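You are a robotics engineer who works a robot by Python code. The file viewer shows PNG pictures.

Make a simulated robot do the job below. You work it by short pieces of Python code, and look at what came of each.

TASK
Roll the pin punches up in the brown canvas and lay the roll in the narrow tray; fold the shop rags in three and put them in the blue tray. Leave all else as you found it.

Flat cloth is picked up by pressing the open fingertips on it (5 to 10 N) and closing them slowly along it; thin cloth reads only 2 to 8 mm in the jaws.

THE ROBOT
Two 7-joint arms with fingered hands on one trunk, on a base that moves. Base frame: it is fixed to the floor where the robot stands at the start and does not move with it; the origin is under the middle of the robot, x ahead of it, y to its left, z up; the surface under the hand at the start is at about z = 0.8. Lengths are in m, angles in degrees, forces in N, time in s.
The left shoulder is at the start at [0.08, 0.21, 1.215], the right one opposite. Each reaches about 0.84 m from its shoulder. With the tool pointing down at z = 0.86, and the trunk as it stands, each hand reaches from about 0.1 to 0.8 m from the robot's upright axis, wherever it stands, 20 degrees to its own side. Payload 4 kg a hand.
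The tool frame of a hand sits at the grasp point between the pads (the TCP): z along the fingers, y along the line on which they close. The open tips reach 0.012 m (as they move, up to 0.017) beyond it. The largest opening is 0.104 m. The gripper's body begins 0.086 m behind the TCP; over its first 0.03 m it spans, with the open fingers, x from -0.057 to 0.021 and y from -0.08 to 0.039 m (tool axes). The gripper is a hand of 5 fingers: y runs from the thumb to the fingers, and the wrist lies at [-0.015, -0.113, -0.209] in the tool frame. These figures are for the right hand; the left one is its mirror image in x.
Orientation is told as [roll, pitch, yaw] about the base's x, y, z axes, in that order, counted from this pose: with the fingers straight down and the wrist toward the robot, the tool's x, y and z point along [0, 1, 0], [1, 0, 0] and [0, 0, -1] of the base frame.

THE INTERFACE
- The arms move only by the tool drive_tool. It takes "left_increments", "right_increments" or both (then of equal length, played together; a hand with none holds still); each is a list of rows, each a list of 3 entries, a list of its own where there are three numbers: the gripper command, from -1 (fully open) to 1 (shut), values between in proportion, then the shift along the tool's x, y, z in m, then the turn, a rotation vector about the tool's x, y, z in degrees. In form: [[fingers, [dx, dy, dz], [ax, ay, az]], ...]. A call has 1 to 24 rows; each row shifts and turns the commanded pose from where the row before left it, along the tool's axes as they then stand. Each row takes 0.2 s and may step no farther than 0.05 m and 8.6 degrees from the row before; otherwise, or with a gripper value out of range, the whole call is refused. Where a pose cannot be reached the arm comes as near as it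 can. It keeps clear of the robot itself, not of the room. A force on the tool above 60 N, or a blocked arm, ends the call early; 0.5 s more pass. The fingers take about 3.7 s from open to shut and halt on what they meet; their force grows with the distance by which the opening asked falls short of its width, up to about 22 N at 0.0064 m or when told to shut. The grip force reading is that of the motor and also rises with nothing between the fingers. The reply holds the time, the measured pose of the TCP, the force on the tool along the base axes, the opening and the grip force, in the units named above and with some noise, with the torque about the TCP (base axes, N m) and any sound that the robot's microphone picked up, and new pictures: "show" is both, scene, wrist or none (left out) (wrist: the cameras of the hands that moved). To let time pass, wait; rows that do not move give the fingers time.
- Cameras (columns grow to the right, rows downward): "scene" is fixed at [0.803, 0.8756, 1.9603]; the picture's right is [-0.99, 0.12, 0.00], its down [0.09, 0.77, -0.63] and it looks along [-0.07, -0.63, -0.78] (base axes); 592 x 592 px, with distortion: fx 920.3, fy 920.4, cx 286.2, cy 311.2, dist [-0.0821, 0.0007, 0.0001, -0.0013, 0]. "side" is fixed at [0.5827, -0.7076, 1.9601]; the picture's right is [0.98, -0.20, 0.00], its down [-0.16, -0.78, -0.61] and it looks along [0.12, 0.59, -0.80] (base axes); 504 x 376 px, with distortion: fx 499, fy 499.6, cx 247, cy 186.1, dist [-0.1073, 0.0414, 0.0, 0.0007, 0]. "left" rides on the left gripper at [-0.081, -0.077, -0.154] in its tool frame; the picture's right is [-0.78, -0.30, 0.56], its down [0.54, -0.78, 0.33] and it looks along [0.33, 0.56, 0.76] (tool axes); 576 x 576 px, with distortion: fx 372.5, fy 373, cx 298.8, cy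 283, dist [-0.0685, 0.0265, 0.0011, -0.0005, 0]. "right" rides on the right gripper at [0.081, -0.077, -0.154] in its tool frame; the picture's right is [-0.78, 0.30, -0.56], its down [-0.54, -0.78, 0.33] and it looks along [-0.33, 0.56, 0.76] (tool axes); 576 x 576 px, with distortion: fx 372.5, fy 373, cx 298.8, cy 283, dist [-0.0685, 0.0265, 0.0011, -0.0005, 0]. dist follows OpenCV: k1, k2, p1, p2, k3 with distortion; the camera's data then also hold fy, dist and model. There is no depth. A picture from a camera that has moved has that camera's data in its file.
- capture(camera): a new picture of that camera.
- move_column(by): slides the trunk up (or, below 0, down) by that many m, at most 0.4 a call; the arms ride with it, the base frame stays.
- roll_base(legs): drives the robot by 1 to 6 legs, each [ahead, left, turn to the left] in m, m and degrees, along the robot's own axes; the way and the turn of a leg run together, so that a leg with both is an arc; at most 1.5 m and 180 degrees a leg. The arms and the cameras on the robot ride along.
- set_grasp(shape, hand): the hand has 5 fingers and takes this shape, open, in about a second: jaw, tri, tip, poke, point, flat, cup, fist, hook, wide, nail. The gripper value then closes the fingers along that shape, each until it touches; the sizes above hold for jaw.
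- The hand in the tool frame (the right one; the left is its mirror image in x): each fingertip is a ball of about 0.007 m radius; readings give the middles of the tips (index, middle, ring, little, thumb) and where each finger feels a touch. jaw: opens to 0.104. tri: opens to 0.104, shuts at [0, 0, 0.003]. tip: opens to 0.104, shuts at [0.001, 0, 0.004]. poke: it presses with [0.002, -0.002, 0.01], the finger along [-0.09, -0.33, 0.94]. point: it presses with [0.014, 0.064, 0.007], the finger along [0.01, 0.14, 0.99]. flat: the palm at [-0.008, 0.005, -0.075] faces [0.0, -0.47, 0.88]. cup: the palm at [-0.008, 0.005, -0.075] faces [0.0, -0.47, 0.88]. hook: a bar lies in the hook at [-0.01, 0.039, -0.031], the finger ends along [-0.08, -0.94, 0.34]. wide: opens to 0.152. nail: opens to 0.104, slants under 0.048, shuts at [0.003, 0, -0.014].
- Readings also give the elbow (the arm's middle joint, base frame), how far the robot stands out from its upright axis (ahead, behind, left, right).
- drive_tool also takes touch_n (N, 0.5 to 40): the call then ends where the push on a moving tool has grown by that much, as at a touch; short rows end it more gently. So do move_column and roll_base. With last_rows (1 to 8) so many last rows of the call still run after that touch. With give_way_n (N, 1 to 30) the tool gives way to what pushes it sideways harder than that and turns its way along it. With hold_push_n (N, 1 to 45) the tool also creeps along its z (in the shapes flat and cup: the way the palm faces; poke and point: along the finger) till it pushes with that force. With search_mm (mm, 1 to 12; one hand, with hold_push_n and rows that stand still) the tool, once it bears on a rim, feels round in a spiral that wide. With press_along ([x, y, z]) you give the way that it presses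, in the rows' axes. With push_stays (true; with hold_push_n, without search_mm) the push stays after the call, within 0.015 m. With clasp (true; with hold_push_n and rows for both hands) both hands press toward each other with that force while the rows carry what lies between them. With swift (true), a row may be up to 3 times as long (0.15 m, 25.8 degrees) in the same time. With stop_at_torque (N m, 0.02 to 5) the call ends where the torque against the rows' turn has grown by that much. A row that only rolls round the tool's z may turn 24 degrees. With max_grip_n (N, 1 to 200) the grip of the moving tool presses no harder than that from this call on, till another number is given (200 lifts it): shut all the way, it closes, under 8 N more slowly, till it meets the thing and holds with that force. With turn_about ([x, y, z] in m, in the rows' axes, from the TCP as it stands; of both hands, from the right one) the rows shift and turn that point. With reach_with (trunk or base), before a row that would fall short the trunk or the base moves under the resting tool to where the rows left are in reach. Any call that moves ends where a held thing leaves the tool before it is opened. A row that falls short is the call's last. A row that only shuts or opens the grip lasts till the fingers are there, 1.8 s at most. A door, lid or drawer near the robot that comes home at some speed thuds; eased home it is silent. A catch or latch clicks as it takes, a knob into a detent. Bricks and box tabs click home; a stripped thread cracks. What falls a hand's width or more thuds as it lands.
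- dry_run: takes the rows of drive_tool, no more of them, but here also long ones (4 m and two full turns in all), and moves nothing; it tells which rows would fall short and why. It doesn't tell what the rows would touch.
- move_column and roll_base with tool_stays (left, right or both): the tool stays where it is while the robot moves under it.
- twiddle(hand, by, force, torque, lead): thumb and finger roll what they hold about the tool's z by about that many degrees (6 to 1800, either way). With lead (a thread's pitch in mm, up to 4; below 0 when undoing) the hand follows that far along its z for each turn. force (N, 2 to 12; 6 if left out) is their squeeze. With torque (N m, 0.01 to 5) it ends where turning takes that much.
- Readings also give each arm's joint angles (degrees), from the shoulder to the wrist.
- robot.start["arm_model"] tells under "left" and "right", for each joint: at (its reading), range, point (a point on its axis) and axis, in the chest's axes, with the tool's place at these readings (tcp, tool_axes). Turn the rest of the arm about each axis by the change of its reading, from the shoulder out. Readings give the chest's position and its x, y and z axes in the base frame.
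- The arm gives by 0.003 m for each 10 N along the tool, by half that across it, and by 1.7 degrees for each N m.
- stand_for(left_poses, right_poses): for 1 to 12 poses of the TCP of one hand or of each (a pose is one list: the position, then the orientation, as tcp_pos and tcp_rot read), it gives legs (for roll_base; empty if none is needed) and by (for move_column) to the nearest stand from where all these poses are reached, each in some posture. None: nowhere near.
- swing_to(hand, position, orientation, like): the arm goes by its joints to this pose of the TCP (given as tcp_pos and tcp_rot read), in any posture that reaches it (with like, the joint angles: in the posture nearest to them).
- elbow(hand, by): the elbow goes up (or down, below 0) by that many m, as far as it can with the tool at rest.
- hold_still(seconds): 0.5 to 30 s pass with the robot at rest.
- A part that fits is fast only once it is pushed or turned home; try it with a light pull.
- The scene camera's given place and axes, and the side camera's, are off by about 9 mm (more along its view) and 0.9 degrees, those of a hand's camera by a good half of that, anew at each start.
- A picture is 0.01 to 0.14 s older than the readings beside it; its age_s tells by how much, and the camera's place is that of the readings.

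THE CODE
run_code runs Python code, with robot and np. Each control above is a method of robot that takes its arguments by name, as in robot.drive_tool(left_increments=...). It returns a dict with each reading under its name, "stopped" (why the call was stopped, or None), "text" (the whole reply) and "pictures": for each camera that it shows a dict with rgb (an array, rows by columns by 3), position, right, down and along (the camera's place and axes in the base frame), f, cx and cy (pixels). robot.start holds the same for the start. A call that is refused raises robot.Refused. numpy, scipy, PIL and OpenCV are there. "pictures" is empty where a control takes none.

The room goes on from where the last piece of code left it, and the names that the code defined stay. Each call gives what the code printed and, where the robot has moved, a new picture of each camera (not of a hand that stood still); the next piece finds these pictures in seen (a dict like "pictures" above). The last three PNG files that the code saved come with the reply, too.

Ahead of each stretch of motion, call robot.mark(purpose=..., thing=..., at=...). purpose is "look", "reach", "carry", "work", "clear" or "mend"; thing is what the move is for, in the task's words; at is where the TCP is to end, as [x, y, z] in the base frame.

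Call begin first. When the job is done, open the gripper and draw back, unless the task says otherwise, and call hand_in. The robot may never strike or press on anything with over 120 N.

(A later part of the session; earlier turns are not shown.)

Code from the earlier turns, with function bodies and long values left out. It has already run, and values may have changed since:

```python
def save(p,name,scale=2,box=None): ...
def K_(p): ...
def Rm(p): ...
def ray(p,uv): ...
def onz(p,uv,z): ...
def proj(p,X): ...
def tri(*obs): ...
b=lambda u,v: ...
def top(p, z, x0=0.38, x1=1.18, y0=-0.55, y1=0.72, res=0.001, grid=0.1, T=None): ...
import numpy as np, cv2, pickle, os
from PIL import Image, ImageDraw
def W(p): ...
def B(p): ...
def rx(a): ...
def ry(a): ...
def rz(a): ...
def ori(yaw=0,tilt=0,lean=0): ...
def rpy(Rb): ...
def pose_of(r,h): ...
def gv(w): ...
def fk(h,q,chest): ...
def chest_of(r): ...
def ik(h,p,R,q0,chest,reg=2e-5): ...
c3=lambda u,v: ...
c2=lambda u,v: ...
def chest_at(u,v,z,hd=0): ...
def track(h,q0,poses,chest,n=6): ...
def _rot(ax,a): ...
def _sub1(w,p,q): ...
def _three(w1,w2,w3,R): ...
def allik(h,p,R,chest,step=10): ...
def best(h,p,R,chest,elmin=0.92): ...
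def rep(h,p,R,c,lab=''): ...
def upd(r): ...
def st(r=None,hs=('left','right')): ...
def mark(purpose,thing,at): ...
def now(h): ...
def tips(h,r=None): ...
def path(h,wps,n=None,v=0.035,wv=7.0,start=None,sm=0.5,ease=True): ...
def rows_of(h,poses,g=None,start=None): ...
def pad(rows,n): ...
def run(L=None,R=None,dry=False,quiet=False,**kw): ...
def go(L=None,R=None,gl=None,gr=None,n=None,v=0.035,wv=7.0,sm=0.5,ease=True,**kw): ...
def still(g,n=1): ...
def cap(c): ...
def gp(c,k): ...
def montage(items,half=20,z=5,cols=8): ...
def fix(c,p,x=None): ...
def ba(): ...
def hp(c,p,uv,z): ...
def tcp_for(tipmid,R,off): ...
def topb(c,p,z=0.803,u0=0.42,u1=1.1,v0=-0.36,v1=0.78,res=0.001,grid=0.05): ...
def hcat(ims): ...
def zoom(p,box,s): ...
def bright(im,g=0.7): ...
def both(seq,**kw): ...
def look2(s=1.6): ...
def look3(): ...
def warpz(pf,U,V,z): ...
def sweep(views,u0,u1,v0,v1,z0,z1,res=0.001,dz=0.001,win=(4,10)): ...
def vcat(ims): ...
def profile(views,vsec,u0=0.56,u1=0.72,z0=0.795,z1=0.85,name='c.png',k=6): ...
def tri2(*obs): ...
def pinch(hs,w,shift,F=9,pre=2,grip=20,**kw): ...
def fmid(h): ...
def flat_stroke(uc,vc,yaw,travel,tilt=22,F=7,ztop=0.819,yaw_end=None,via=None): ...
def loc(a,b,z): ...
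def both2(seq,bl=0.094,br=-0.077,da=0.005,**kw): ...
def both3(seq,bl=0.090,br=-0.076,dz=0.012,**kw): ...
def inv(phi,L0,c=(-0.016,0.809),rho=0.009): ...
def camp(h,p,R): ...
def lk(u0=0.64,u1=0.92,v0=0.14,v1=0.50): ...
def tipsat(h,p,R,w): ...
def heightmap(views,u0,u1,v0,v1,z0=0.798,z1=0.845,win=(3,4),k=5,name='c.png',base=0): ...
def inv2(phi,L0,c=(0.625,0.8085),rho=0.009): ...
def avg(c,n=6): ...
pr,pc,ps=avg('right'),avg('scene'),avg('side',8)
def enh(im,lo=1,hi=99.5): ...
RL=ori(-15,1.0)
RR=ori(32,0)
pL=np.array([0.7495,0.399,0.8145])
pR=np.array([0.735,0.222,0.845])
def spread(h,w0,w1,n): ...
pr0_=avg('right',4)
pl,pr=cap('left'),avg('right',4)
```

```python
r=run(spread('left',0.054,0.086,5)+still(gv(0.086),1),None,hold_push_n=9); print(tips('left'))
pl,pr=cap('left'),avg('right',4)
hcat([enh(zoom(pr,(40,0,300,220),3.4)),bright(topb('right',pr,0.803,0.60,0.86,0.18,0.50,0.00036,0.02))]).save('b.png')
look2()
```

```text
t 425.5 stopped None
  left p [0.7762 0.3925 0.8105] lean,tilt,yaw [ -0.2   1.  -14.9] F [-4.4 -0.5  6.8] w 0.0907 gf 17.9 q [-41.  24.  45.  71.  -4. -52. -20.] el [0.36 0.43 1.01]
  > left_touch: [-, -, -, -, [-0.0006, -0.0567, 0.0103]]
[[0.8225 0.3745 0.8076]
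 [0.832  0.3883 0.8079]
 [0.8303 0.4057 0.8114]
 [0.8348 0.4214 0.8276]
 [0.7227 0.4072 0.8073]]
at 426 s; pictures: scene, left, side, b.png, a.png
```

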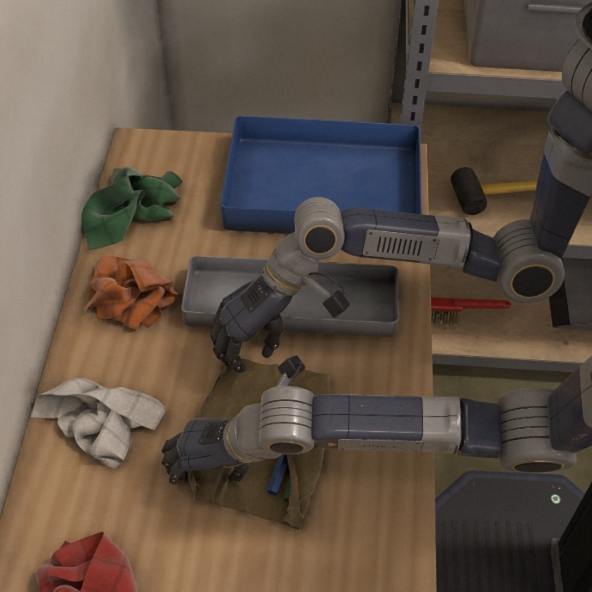

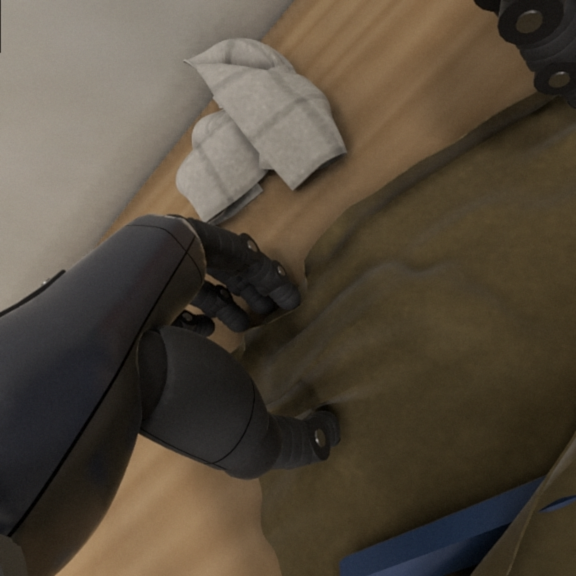

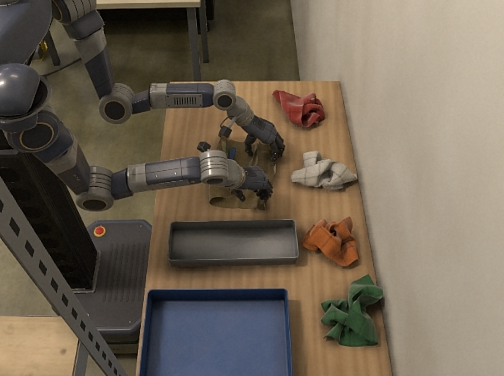

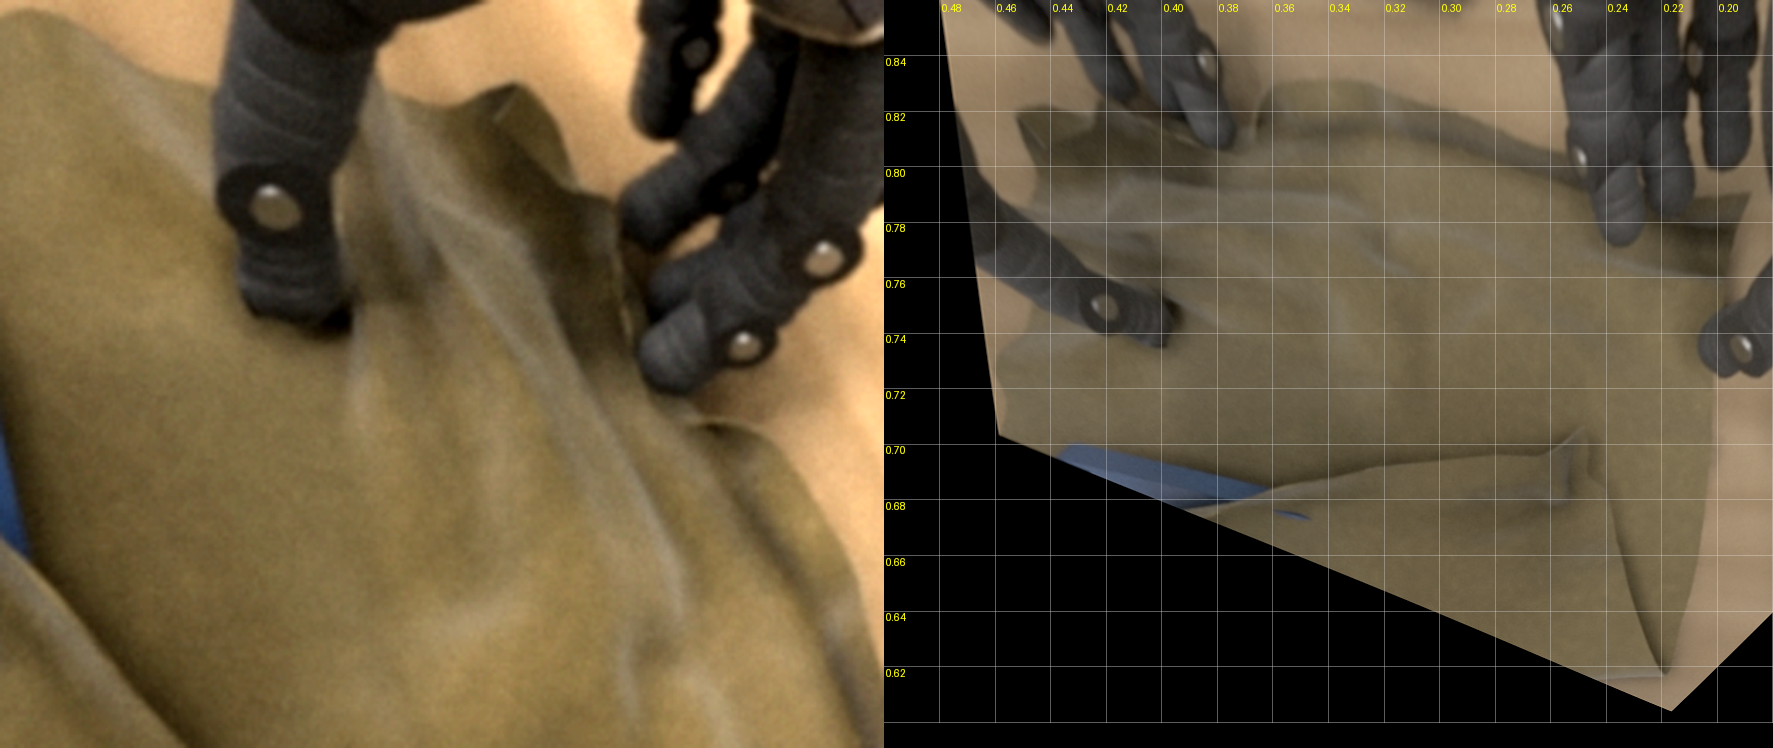

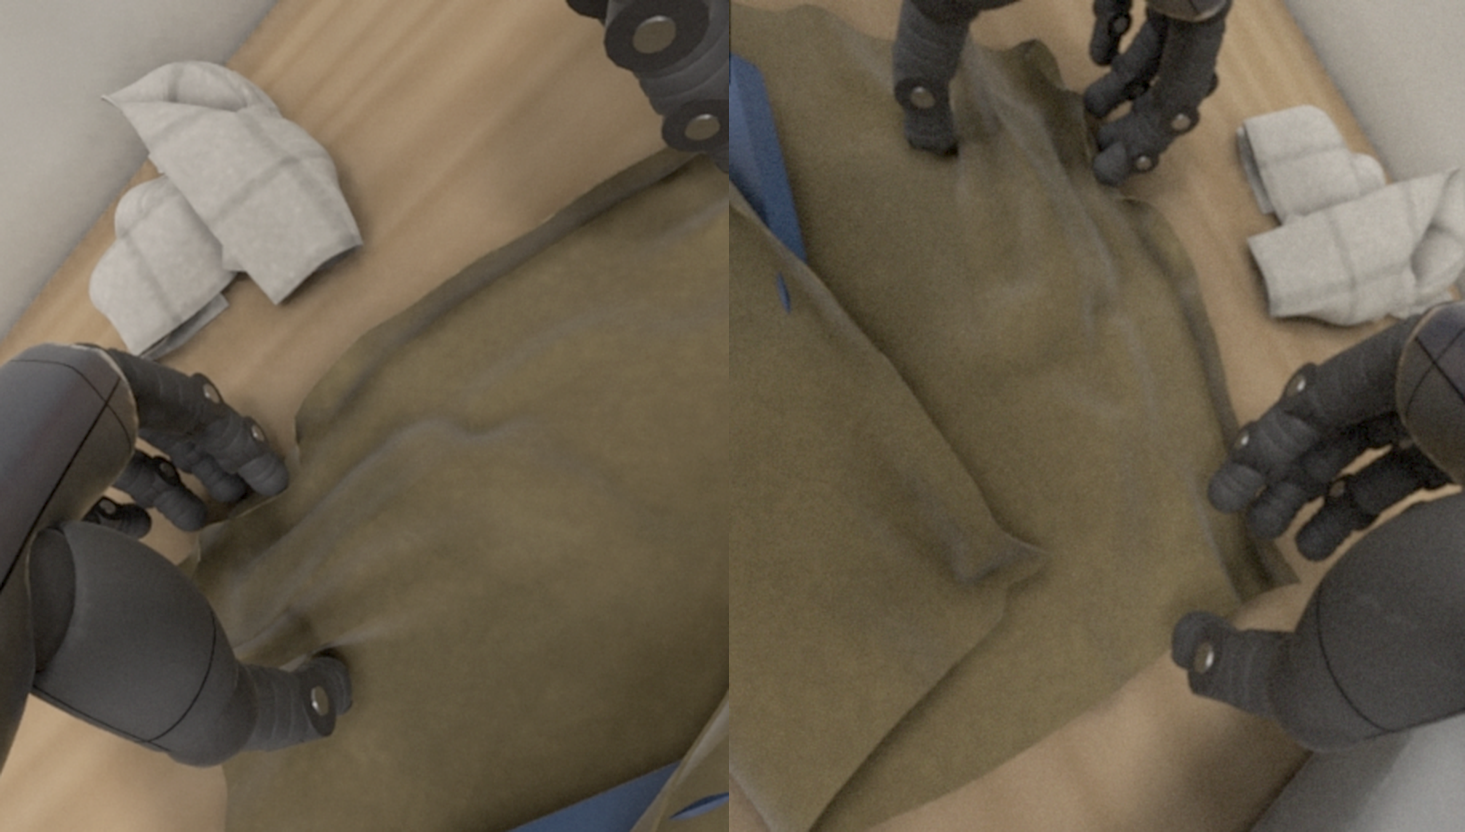

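```python
p,R=now('left')
RL=ori(-22,0); pL=np.array([0.79,0.455,0.86])
mark('reach','brown canvas',pL)
rows=rows_of('left',path('left',[(p+[0,0,0.02],R),(pL,RL)],n=6),g=[gv(0.09),gv(0.09),gv(0.07),gv(0.05),gv(0.03),gv(0.03)])
r=run(rows,None)
pl,pr=avg('left',3),avg('right',3)
hcat([bright(topb('left',pl,0.803,0.60,0.86,0.18,0.50,0.00036,0.02)),bright(topb('right',pr,0.803,0.60,0.86,0.18,0.50,0.00036,0.02))]).save('b.png')
look2()
hcat([enh(zoom(avg('scene',3),(170,350,350,540),4.5)),enh(zoom(avg('side',5),(195,125,295,220),9))]).save('c.png')
```

```text
t 428.1 stopped None
  left p [0.7898 0.4549 0.8587] lean,tilt,yaw [  0.1   0.1 -22.1] F [-3.   0.7 -0.6] w 0.0321 gf 0.0 q [-28.  29.  44.  75.   3. -66. -40.] el [0.4  0.43 1.02]
at 428 s; pictures: scene, left, side, b.png, a.png, c.png
```

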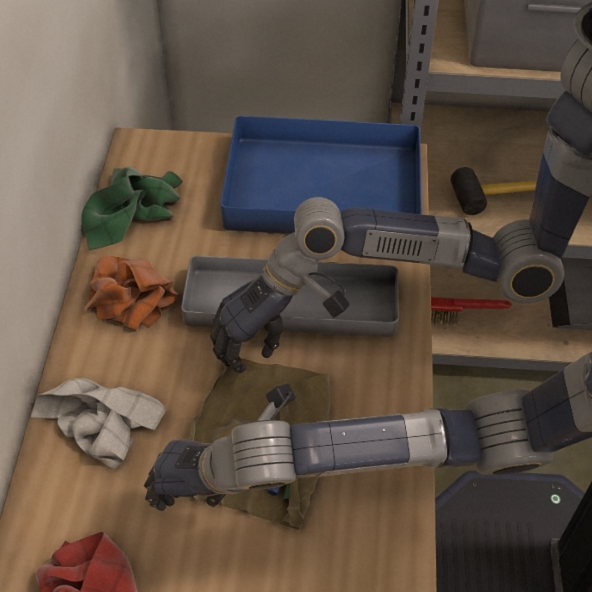

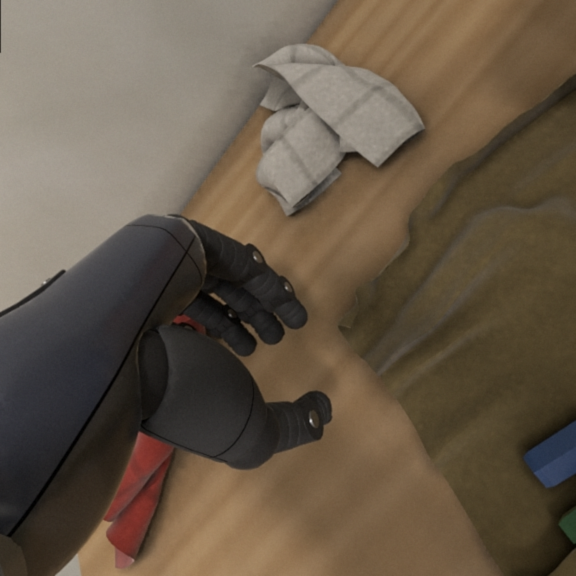

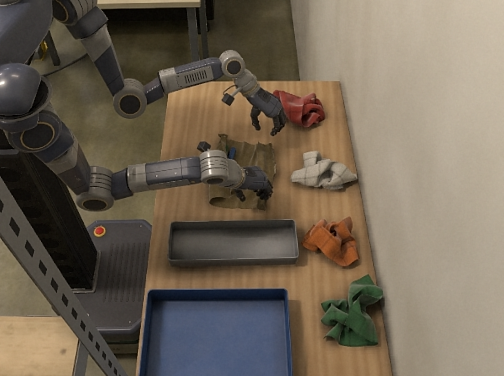

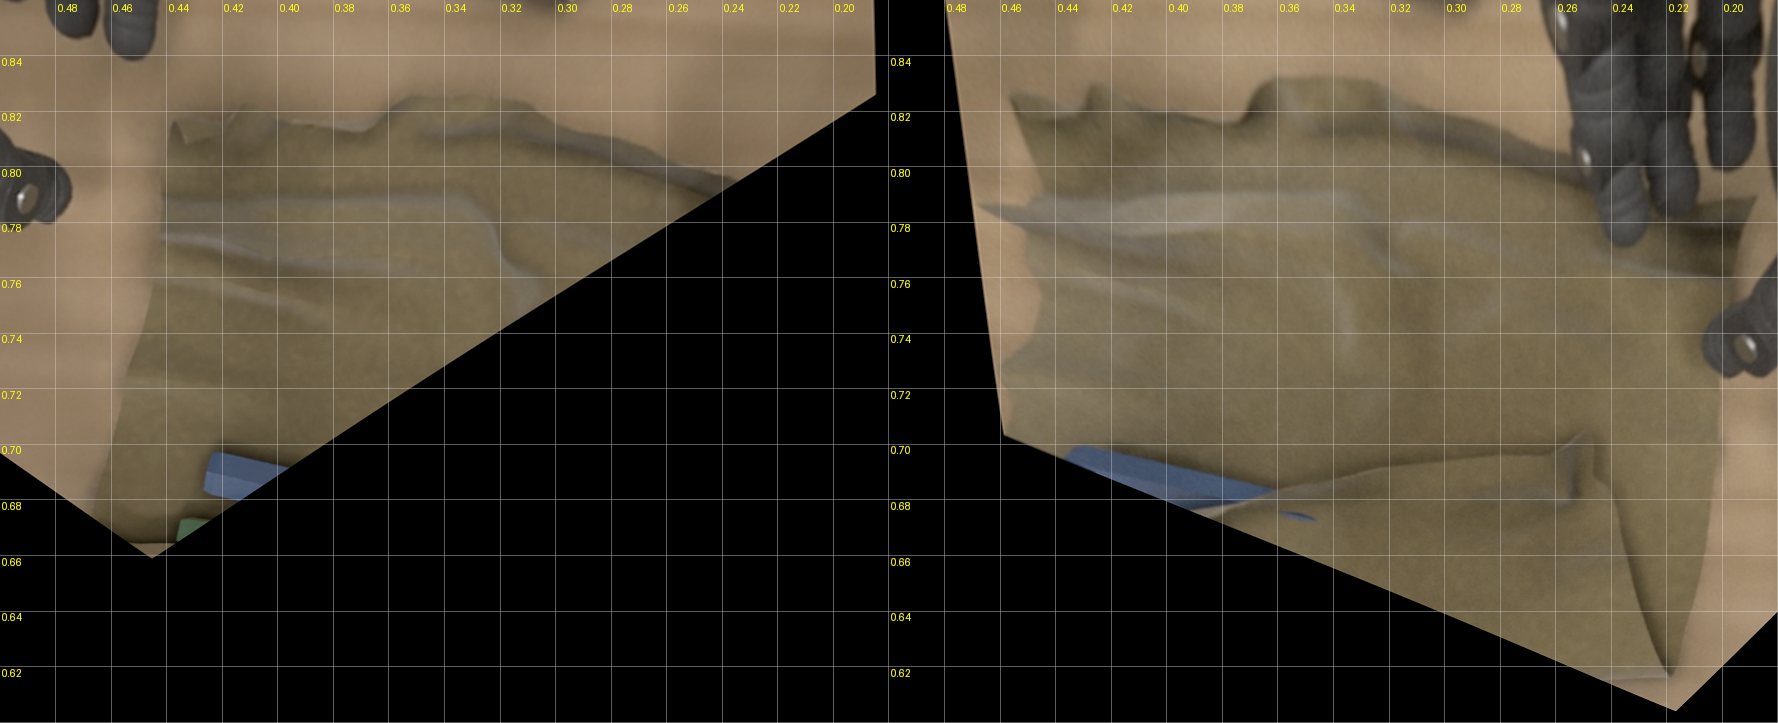

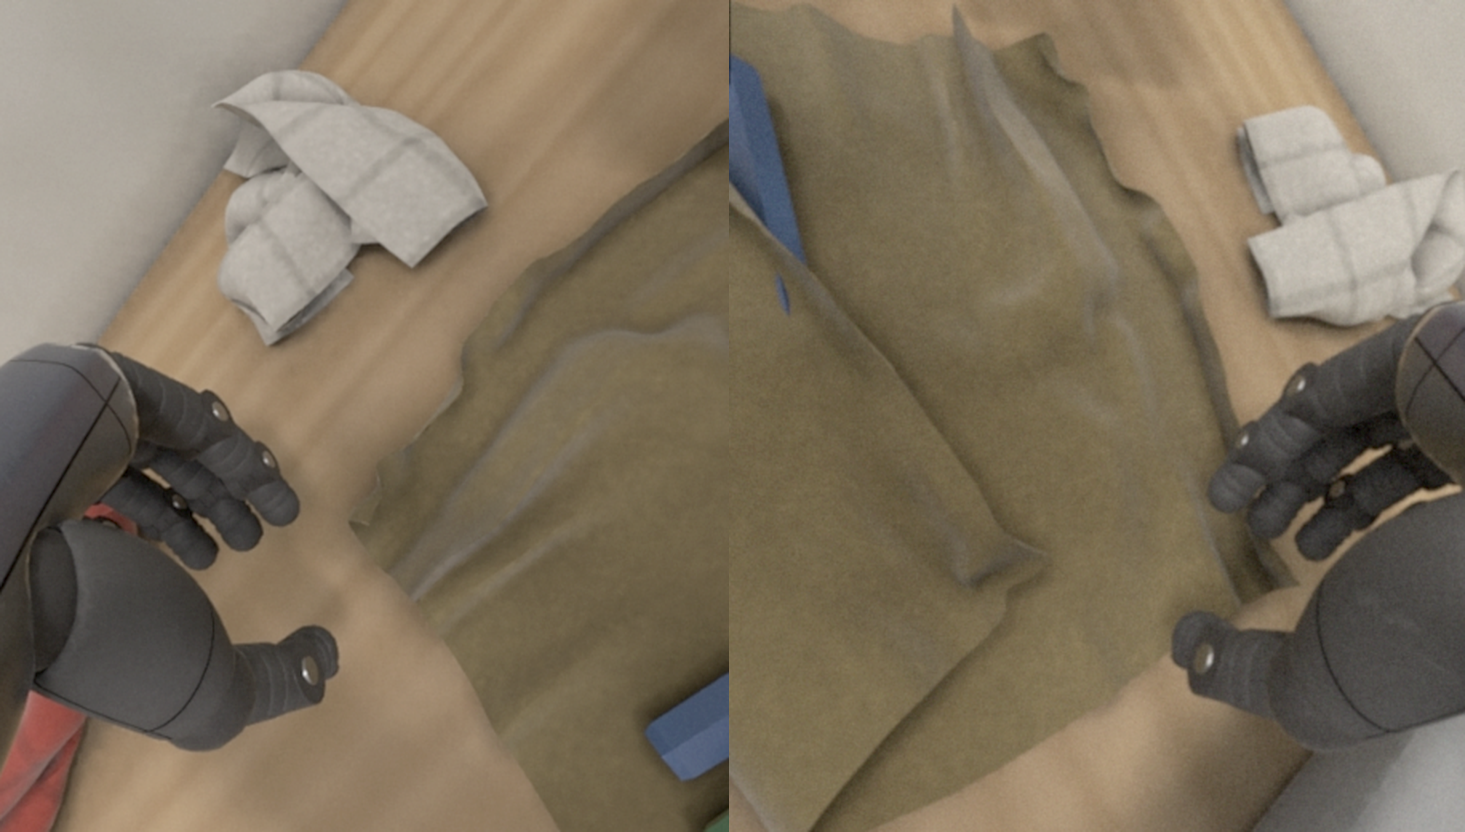

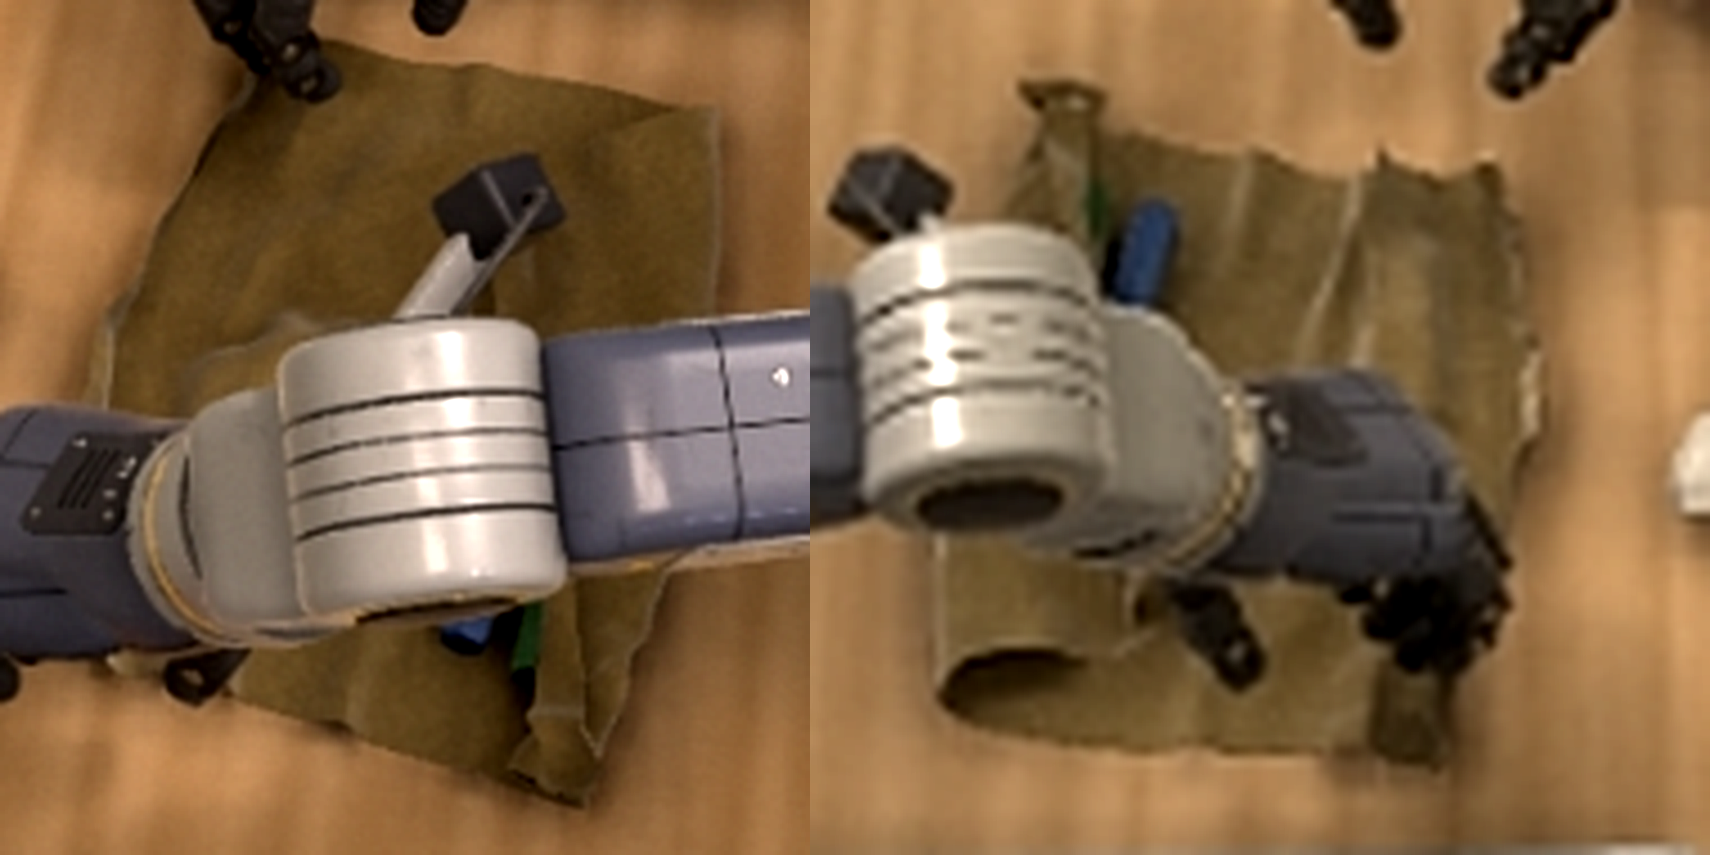

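```python
hcat([enh(zoom(pl,(310,180,470,380),4.5)),enh(zoom(pr,(120,0,320,160),4.5))]).save('a.png')
pc=avg('scene',4); ps=avg('side',6)
hcat([enh(zoom(pr,(280,270,400,400),6)),enh(zoom(ps,(245,185,285,215),22))]).save('b.png')
hcat([enh(topb(c,p,0.803,0.73,0.84,0.18,0.47,0.00033,0.01)) for c,p in (('left',pl),('right',pr))]).save('c.png')
```

```text
at 428 s; pictures: a.png, b.png, c.png
```

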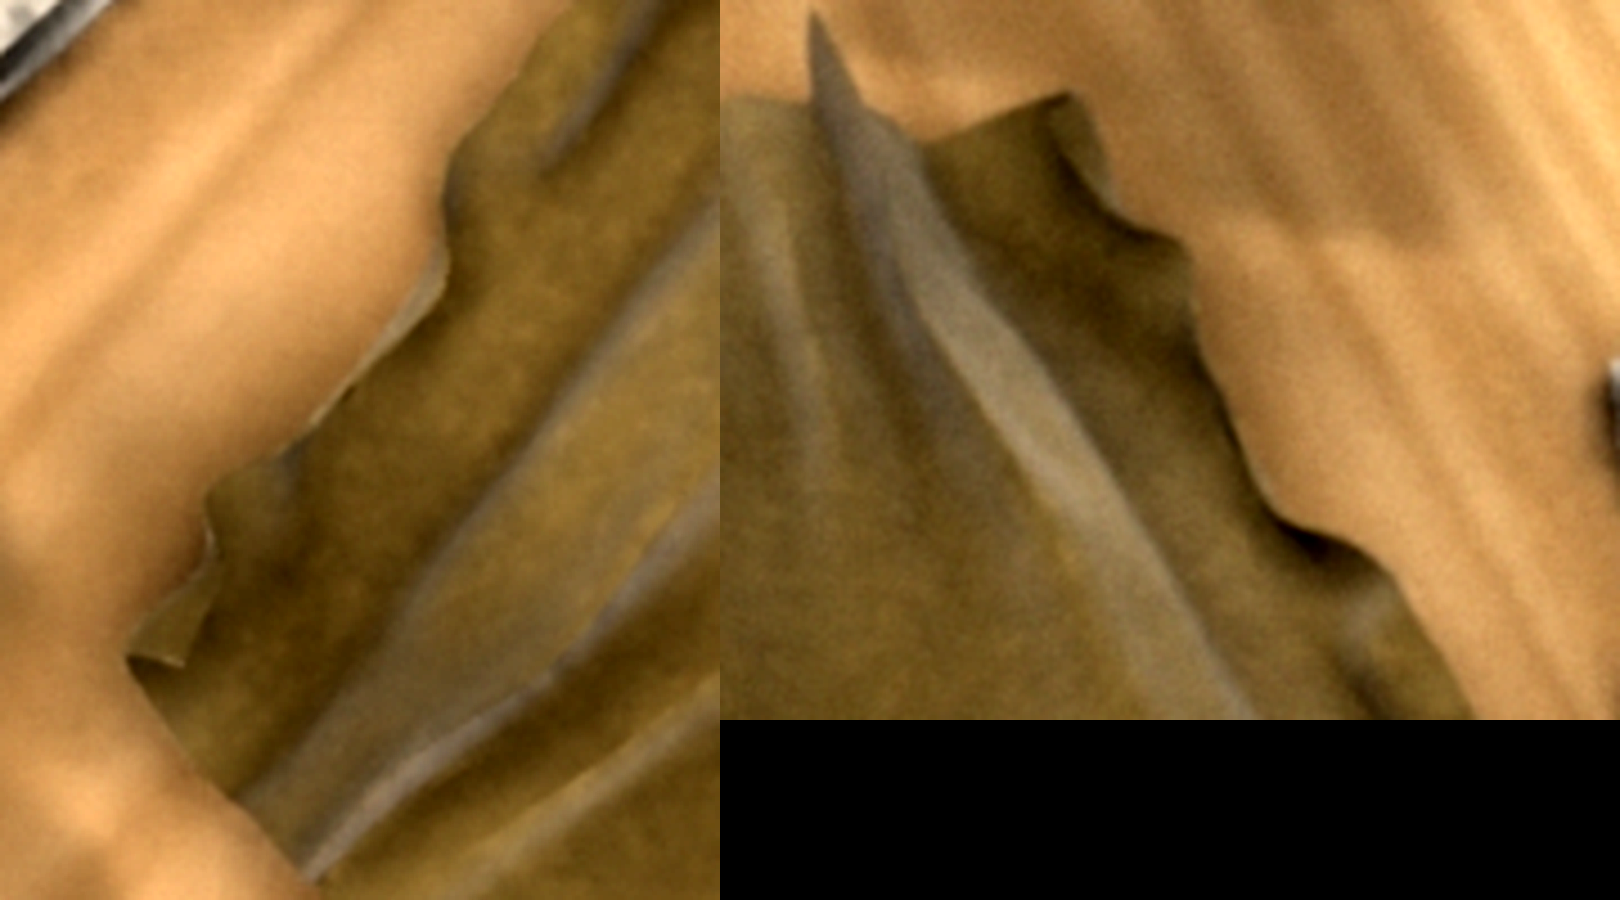

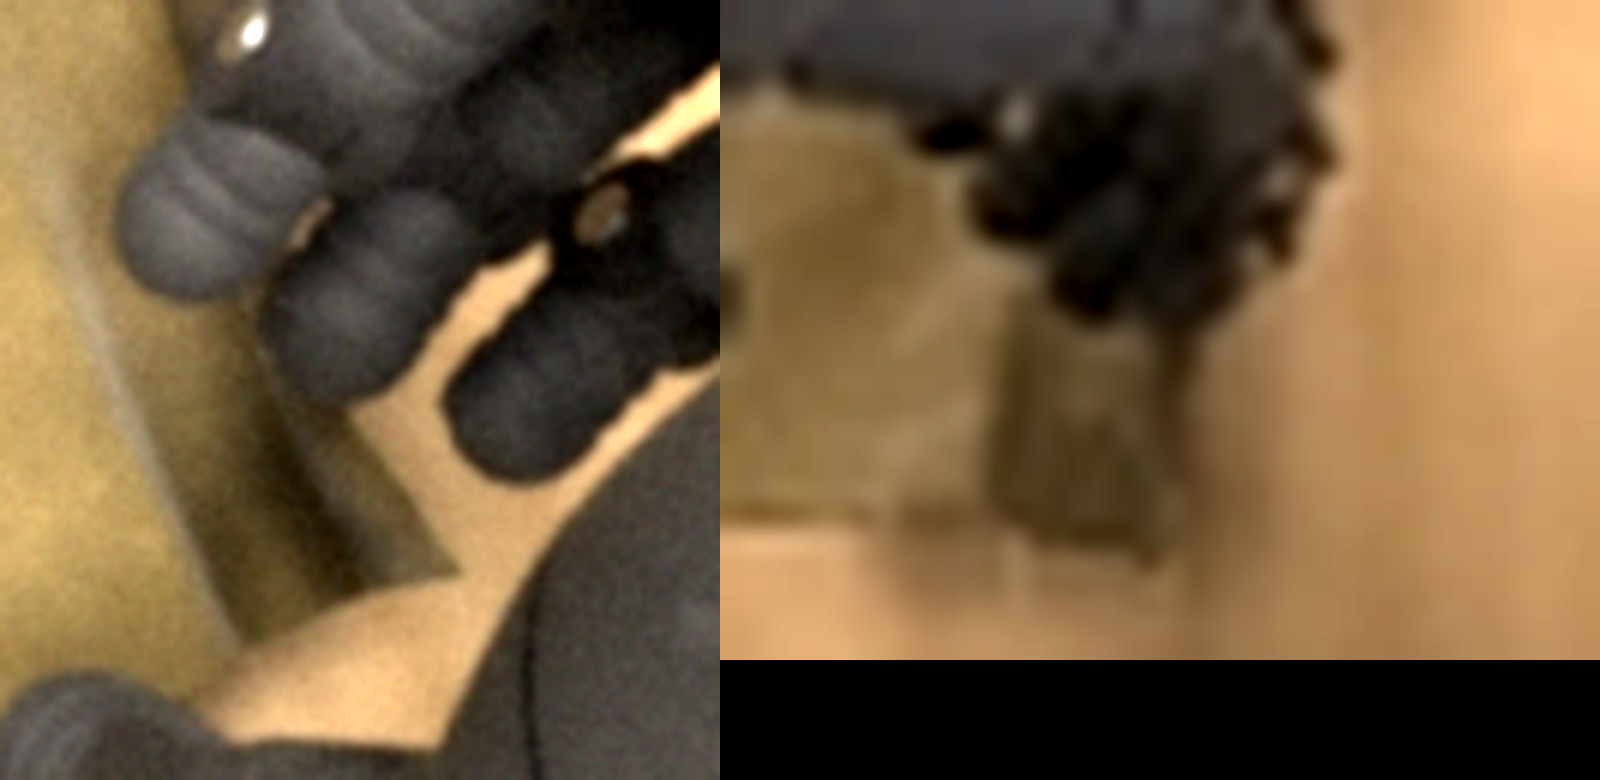

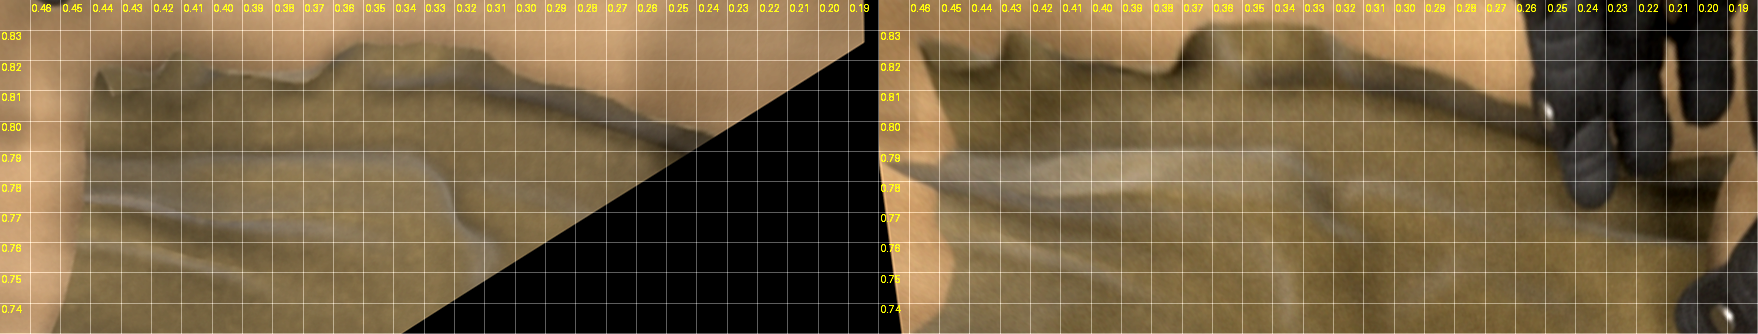

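```python
for a,b in [((338.4,325.6),(198.2,20.7)),((356.2,290),(223.3,54)),((408.9,242.2),(245.6,115.6)),((377.8,373.8),(141.1,2.2)),((350.7,327.5),(194.5,27))]:
    print(tri2(('left',pl,a),('right',pr,b)))
print(tri2(('right',pr,(356.7,365.5)),('side',ps,(264.5,210.5))))
print(tri2(('right',pr,(320.5,376.5)),('side',ps,(257.7,208.2))))
hcat([enh(topb(c,p,0.803,0.73,0.84,0.18,0.30,0.0002,0.01)) for c,p in (('right',pr),('scene',pc),('side',ps))]).save('c.png')
```

```text
(array([0.8047, 0.4342, 0.8222]), [0.0003, 0.0003])
(array([0.8131, 0.4114, 0.8183]), [0.0005, 0.0005])
(array([0.8103, 0.3689, 0.8094]), [0.0007, 0.0007])
(array([0.765 , 0.4376, 0.8282]), [0.0002, 0.0002])
(array([0.799, 0.43 , 0.821]), [0.001, 0.001])
(array([0.7777, 0.1891, 0.8123]), [0.0035, 0.0035])
(array([0.757 , 0.1985, 0.8071]), [0.0005, 0.0005])
at 428 s; pictures: c.png
```

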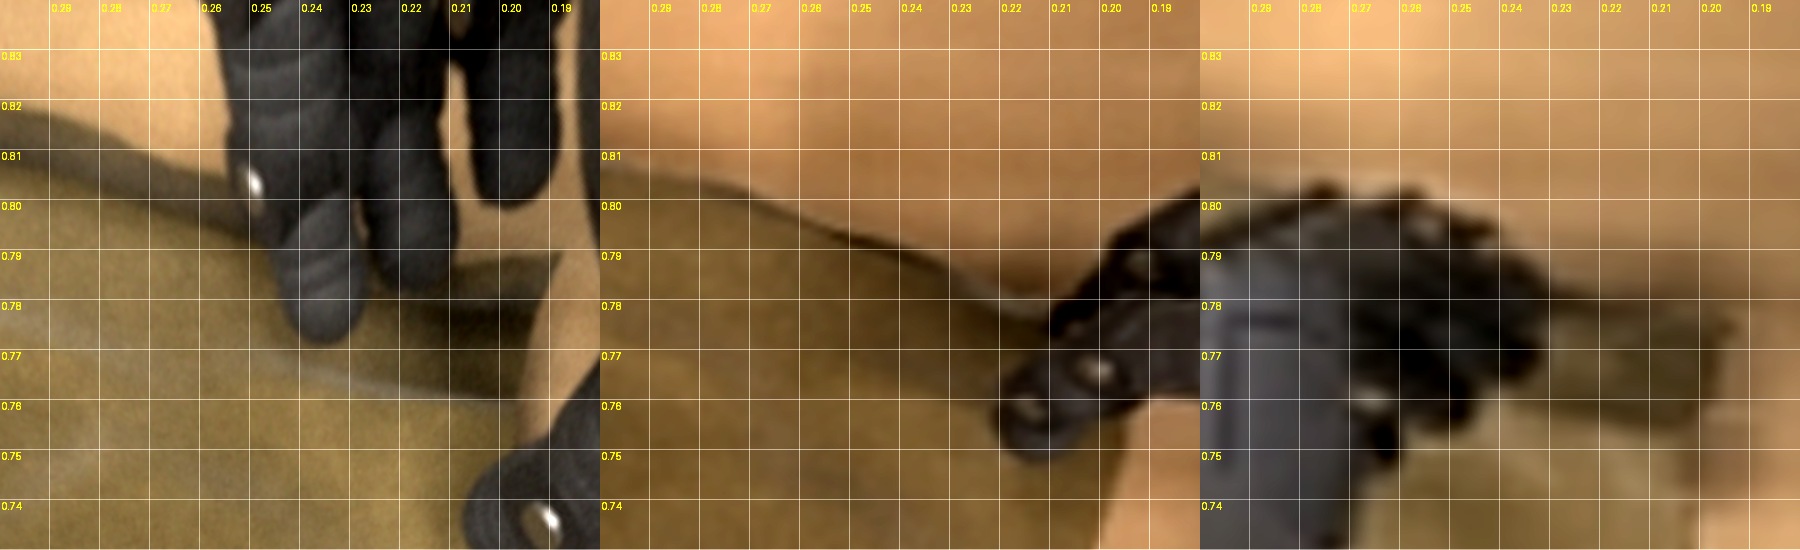

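```python
RL=ori(-24,0); RR=ori(5,-2)
pL=np.array([0.804,0.419,0.8160]); pR=np.array([0.783,0.216,0.8135])
print(camp('left',pL,RL),camp('right',pR,RR)); print(tipsat('left',pL,RL,0.022),tipsat('right',pR,RR,0.022))
mark('reach','brown canvas',pL)
r=go(L=[(pL+[0,0.006,0.024],RL),(pL,RL)],R=[(pR+[-0.004,0,0.026],RR),(pR,RR)],gl=gv(0.022),gr=gv(0.022),v=0.016)
print(tips('left'),tips('right'))
look2()
```

```text
[0.7007 0.3763 0.97  ] [0.7046 0.2905 0.9701]
[[0.818  0.4062 0.812 ]
 [0.8249 0.4217 0.8115]
 [0.8327 0.4369 0.816 ]
 [0.8407 0.4497 0.828 ]
 [0.7866 0.4267 0.813 ]] [[0.8003 0.2235 0.8089]
 [0.8017 0.2066 0.8084]
 [0.8044 0.1898 0.8128]
 [0.8081 0.175  0.8248]
 [0.764  0.2143 0.8112]]
t 430.0 stopped None
  left p [0.804  0.4186 0.8155] lean,tilt,yaw [  0.1  -0.3 -23.8] F [-2.1 -0.4  3. ] w 0.0216 gf 0.0 q [-29.  31.  42.  63.   2. -57. -39.] el [0.41 0.43 1.02]
  right p [0.7828 0.2167 0.8137] lean,tilt,yaw [-0.1 -2.2  5.5] F [0.9 0.6 3.1] w 0.0213 gf 0.2 q [-35.  25.  31.  68. -14. -55.   2.] el [0.38 0.16 1.01]
[[0.8179 0.4053 0.8113]
 [0.8246 0.4218 0.8108]
 [0.8328 0.4361 0.8153]
 [0.8401 0.4498 0.8275]
 [0.7866 0.4259 0.8122]] [[0.7999 0.2249 0.8085]
 [0.801  0.2074 0.8089]
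 [0.8041 0.1911 0.8128]
 [0.808  0.1759 0.8255]
 [0.7636 0.215  0.8119]]
at 430 s; pictures: scene, right, left, side, a.png
```

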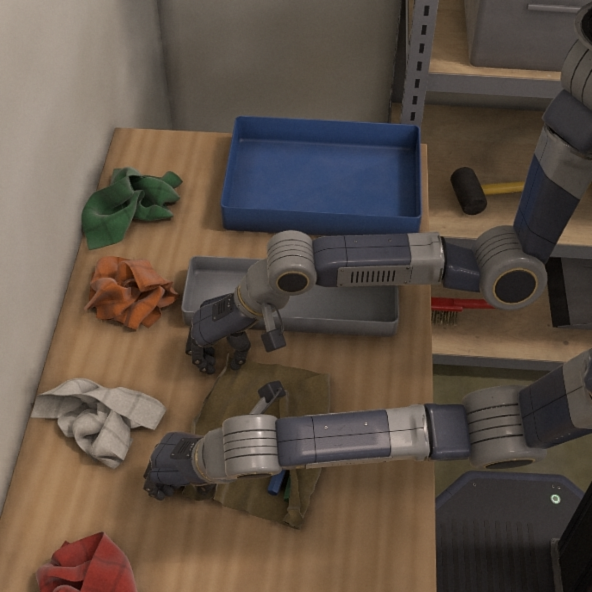

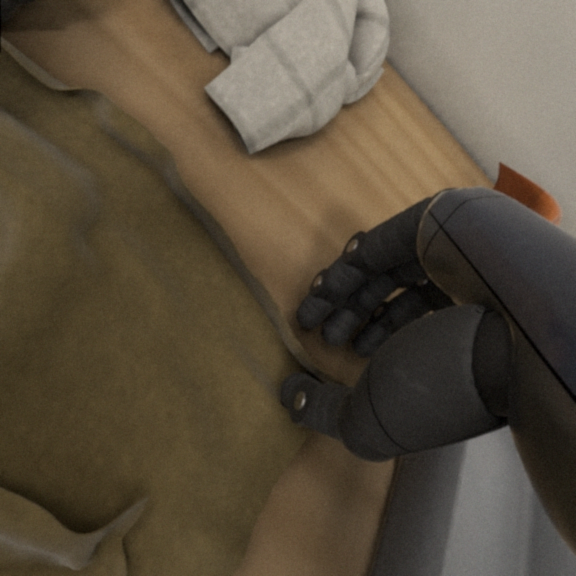

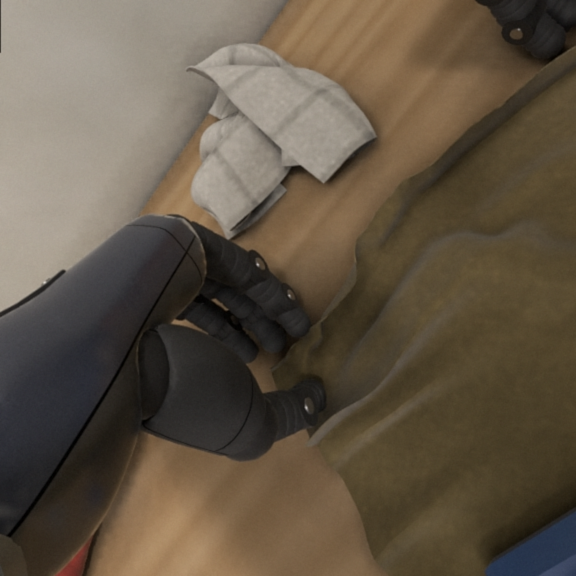

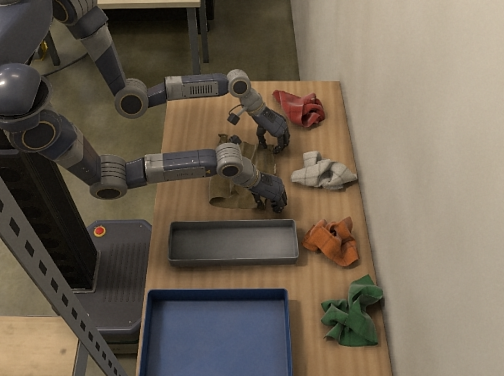

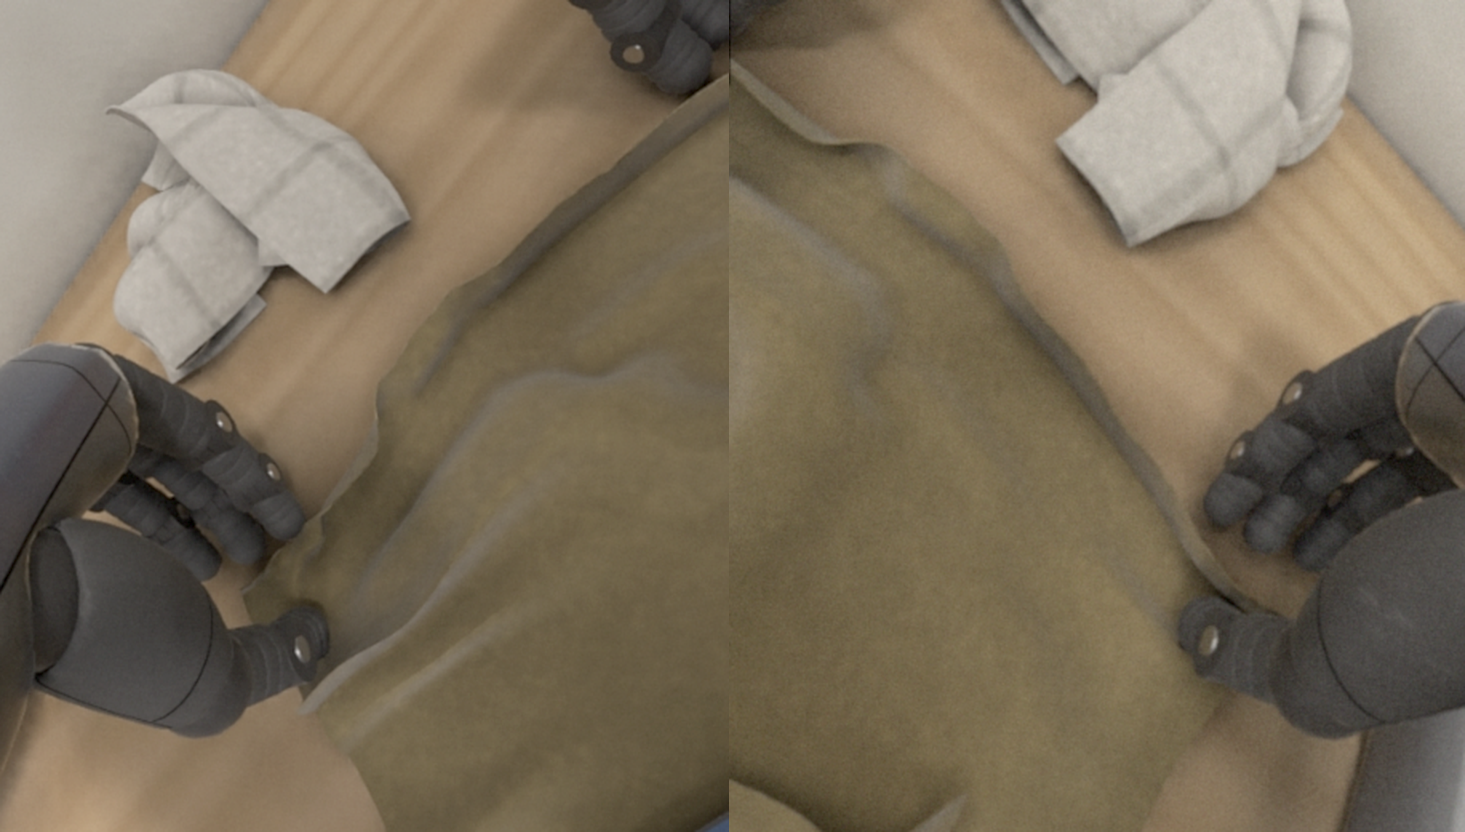

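```python
mark('work','brown canvas',[0.79,0.42,0.845])
pl0,Rl0=now('left'); pr0,Rr0=now('right')
a=rows_of('left',[(np.array([pl0[0],pl0[1],0.8135]),Rl0)],g=gv(0.022)); b=rows_of('right',[(np.array([pr0[0],pr0[1],0.8125]),ori(5.5,0.3))],g=gv(0.022))
Lr=a+still(gv(0.022),1)+[[1.0,[0,-0.004/3,0],[0,0,0]]]*3+still(1,3)
Rr=b+still(gv(0.022),1)+[[1.0,[0,-0.007/3,0],[0,0,0]]]*3+still(1,3)
r=run(Lr,Rr,hold_push_n=6,max_grip_n=20)
print(tips('left'),tips('right'))
pl0,Rl0=now('left'); pr0,Rr0=now('right')
r=go(L=[(pl0+[-0.004,0,0.03],Rl0)],R=[(pr0+[-0.004,0,0.03],Rr0)],v=0.012)
look2()
```

```text
t 432.1 stopped None
  left p [0.8002 0.42   0.812 ] lean,tilt,yaw [  0.   -0.3 -23.8] F [-1.8 -0.3  6.1] w 0.0 gf 20.6 q [-29.  30.  42.  63.   2. -57. -39.] el [0.41 0.43 1.02]
  right p [0.7759 0.2159 0.8132] lean,tilt,yaw [-0.1  0.5  5.1] F [2.9 0.5 5.5] w 0.0 gf 20.6 q [-36.  22.  30.  71. -13. -53.   3.] el [0.36 0.15 1.  ]
  > left_touch: [-, -, -, -, [-0.0042, -0.0089, 0.0124]]
  > right_touch: [-, -, -, -, [0.0023, -0.0094, 0.012]]
[[0.7994 0.4118 0.8084]
 [0.8069 0.4289 0.8084]
 [0.8107 0.4447 0.8124]
 [0.8193 0.4584 0.8231]
 [0.7961 0.4234 0.8089]] [[0.7799 0.2224 0.8083]
 [0.7771 0.2047 0.8095]
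 [0.7791 0.1877 0.813 ]
 [0.7823 0.173  0.8258]
 [0.7698 0.2154 0.8097]]
t 433.5 stopped None
  left p [0.7959 0.4202 0.8407] lean,tilt,yaw [  0.1  -0.3 -23.8] F [-3.7 -0.2  0.6] w 0.0 gf 20.0 q [-30.  30.  41.  70.   2. -62. -37.] el [0.4  0.43 1.02]
  right p [0.7724 0.2159 0.8414] lean,tilt,yaw [-0.1  0.4  5.1] F [ 2.6  1.8 -0.5] w 0.0 gf 20.6 q [-37.  22.  30.  77. -13. -58.   3.] el [0.36 0.15 1.  ]
at 435 s; pictures: scene, right, left, side, a.png
```

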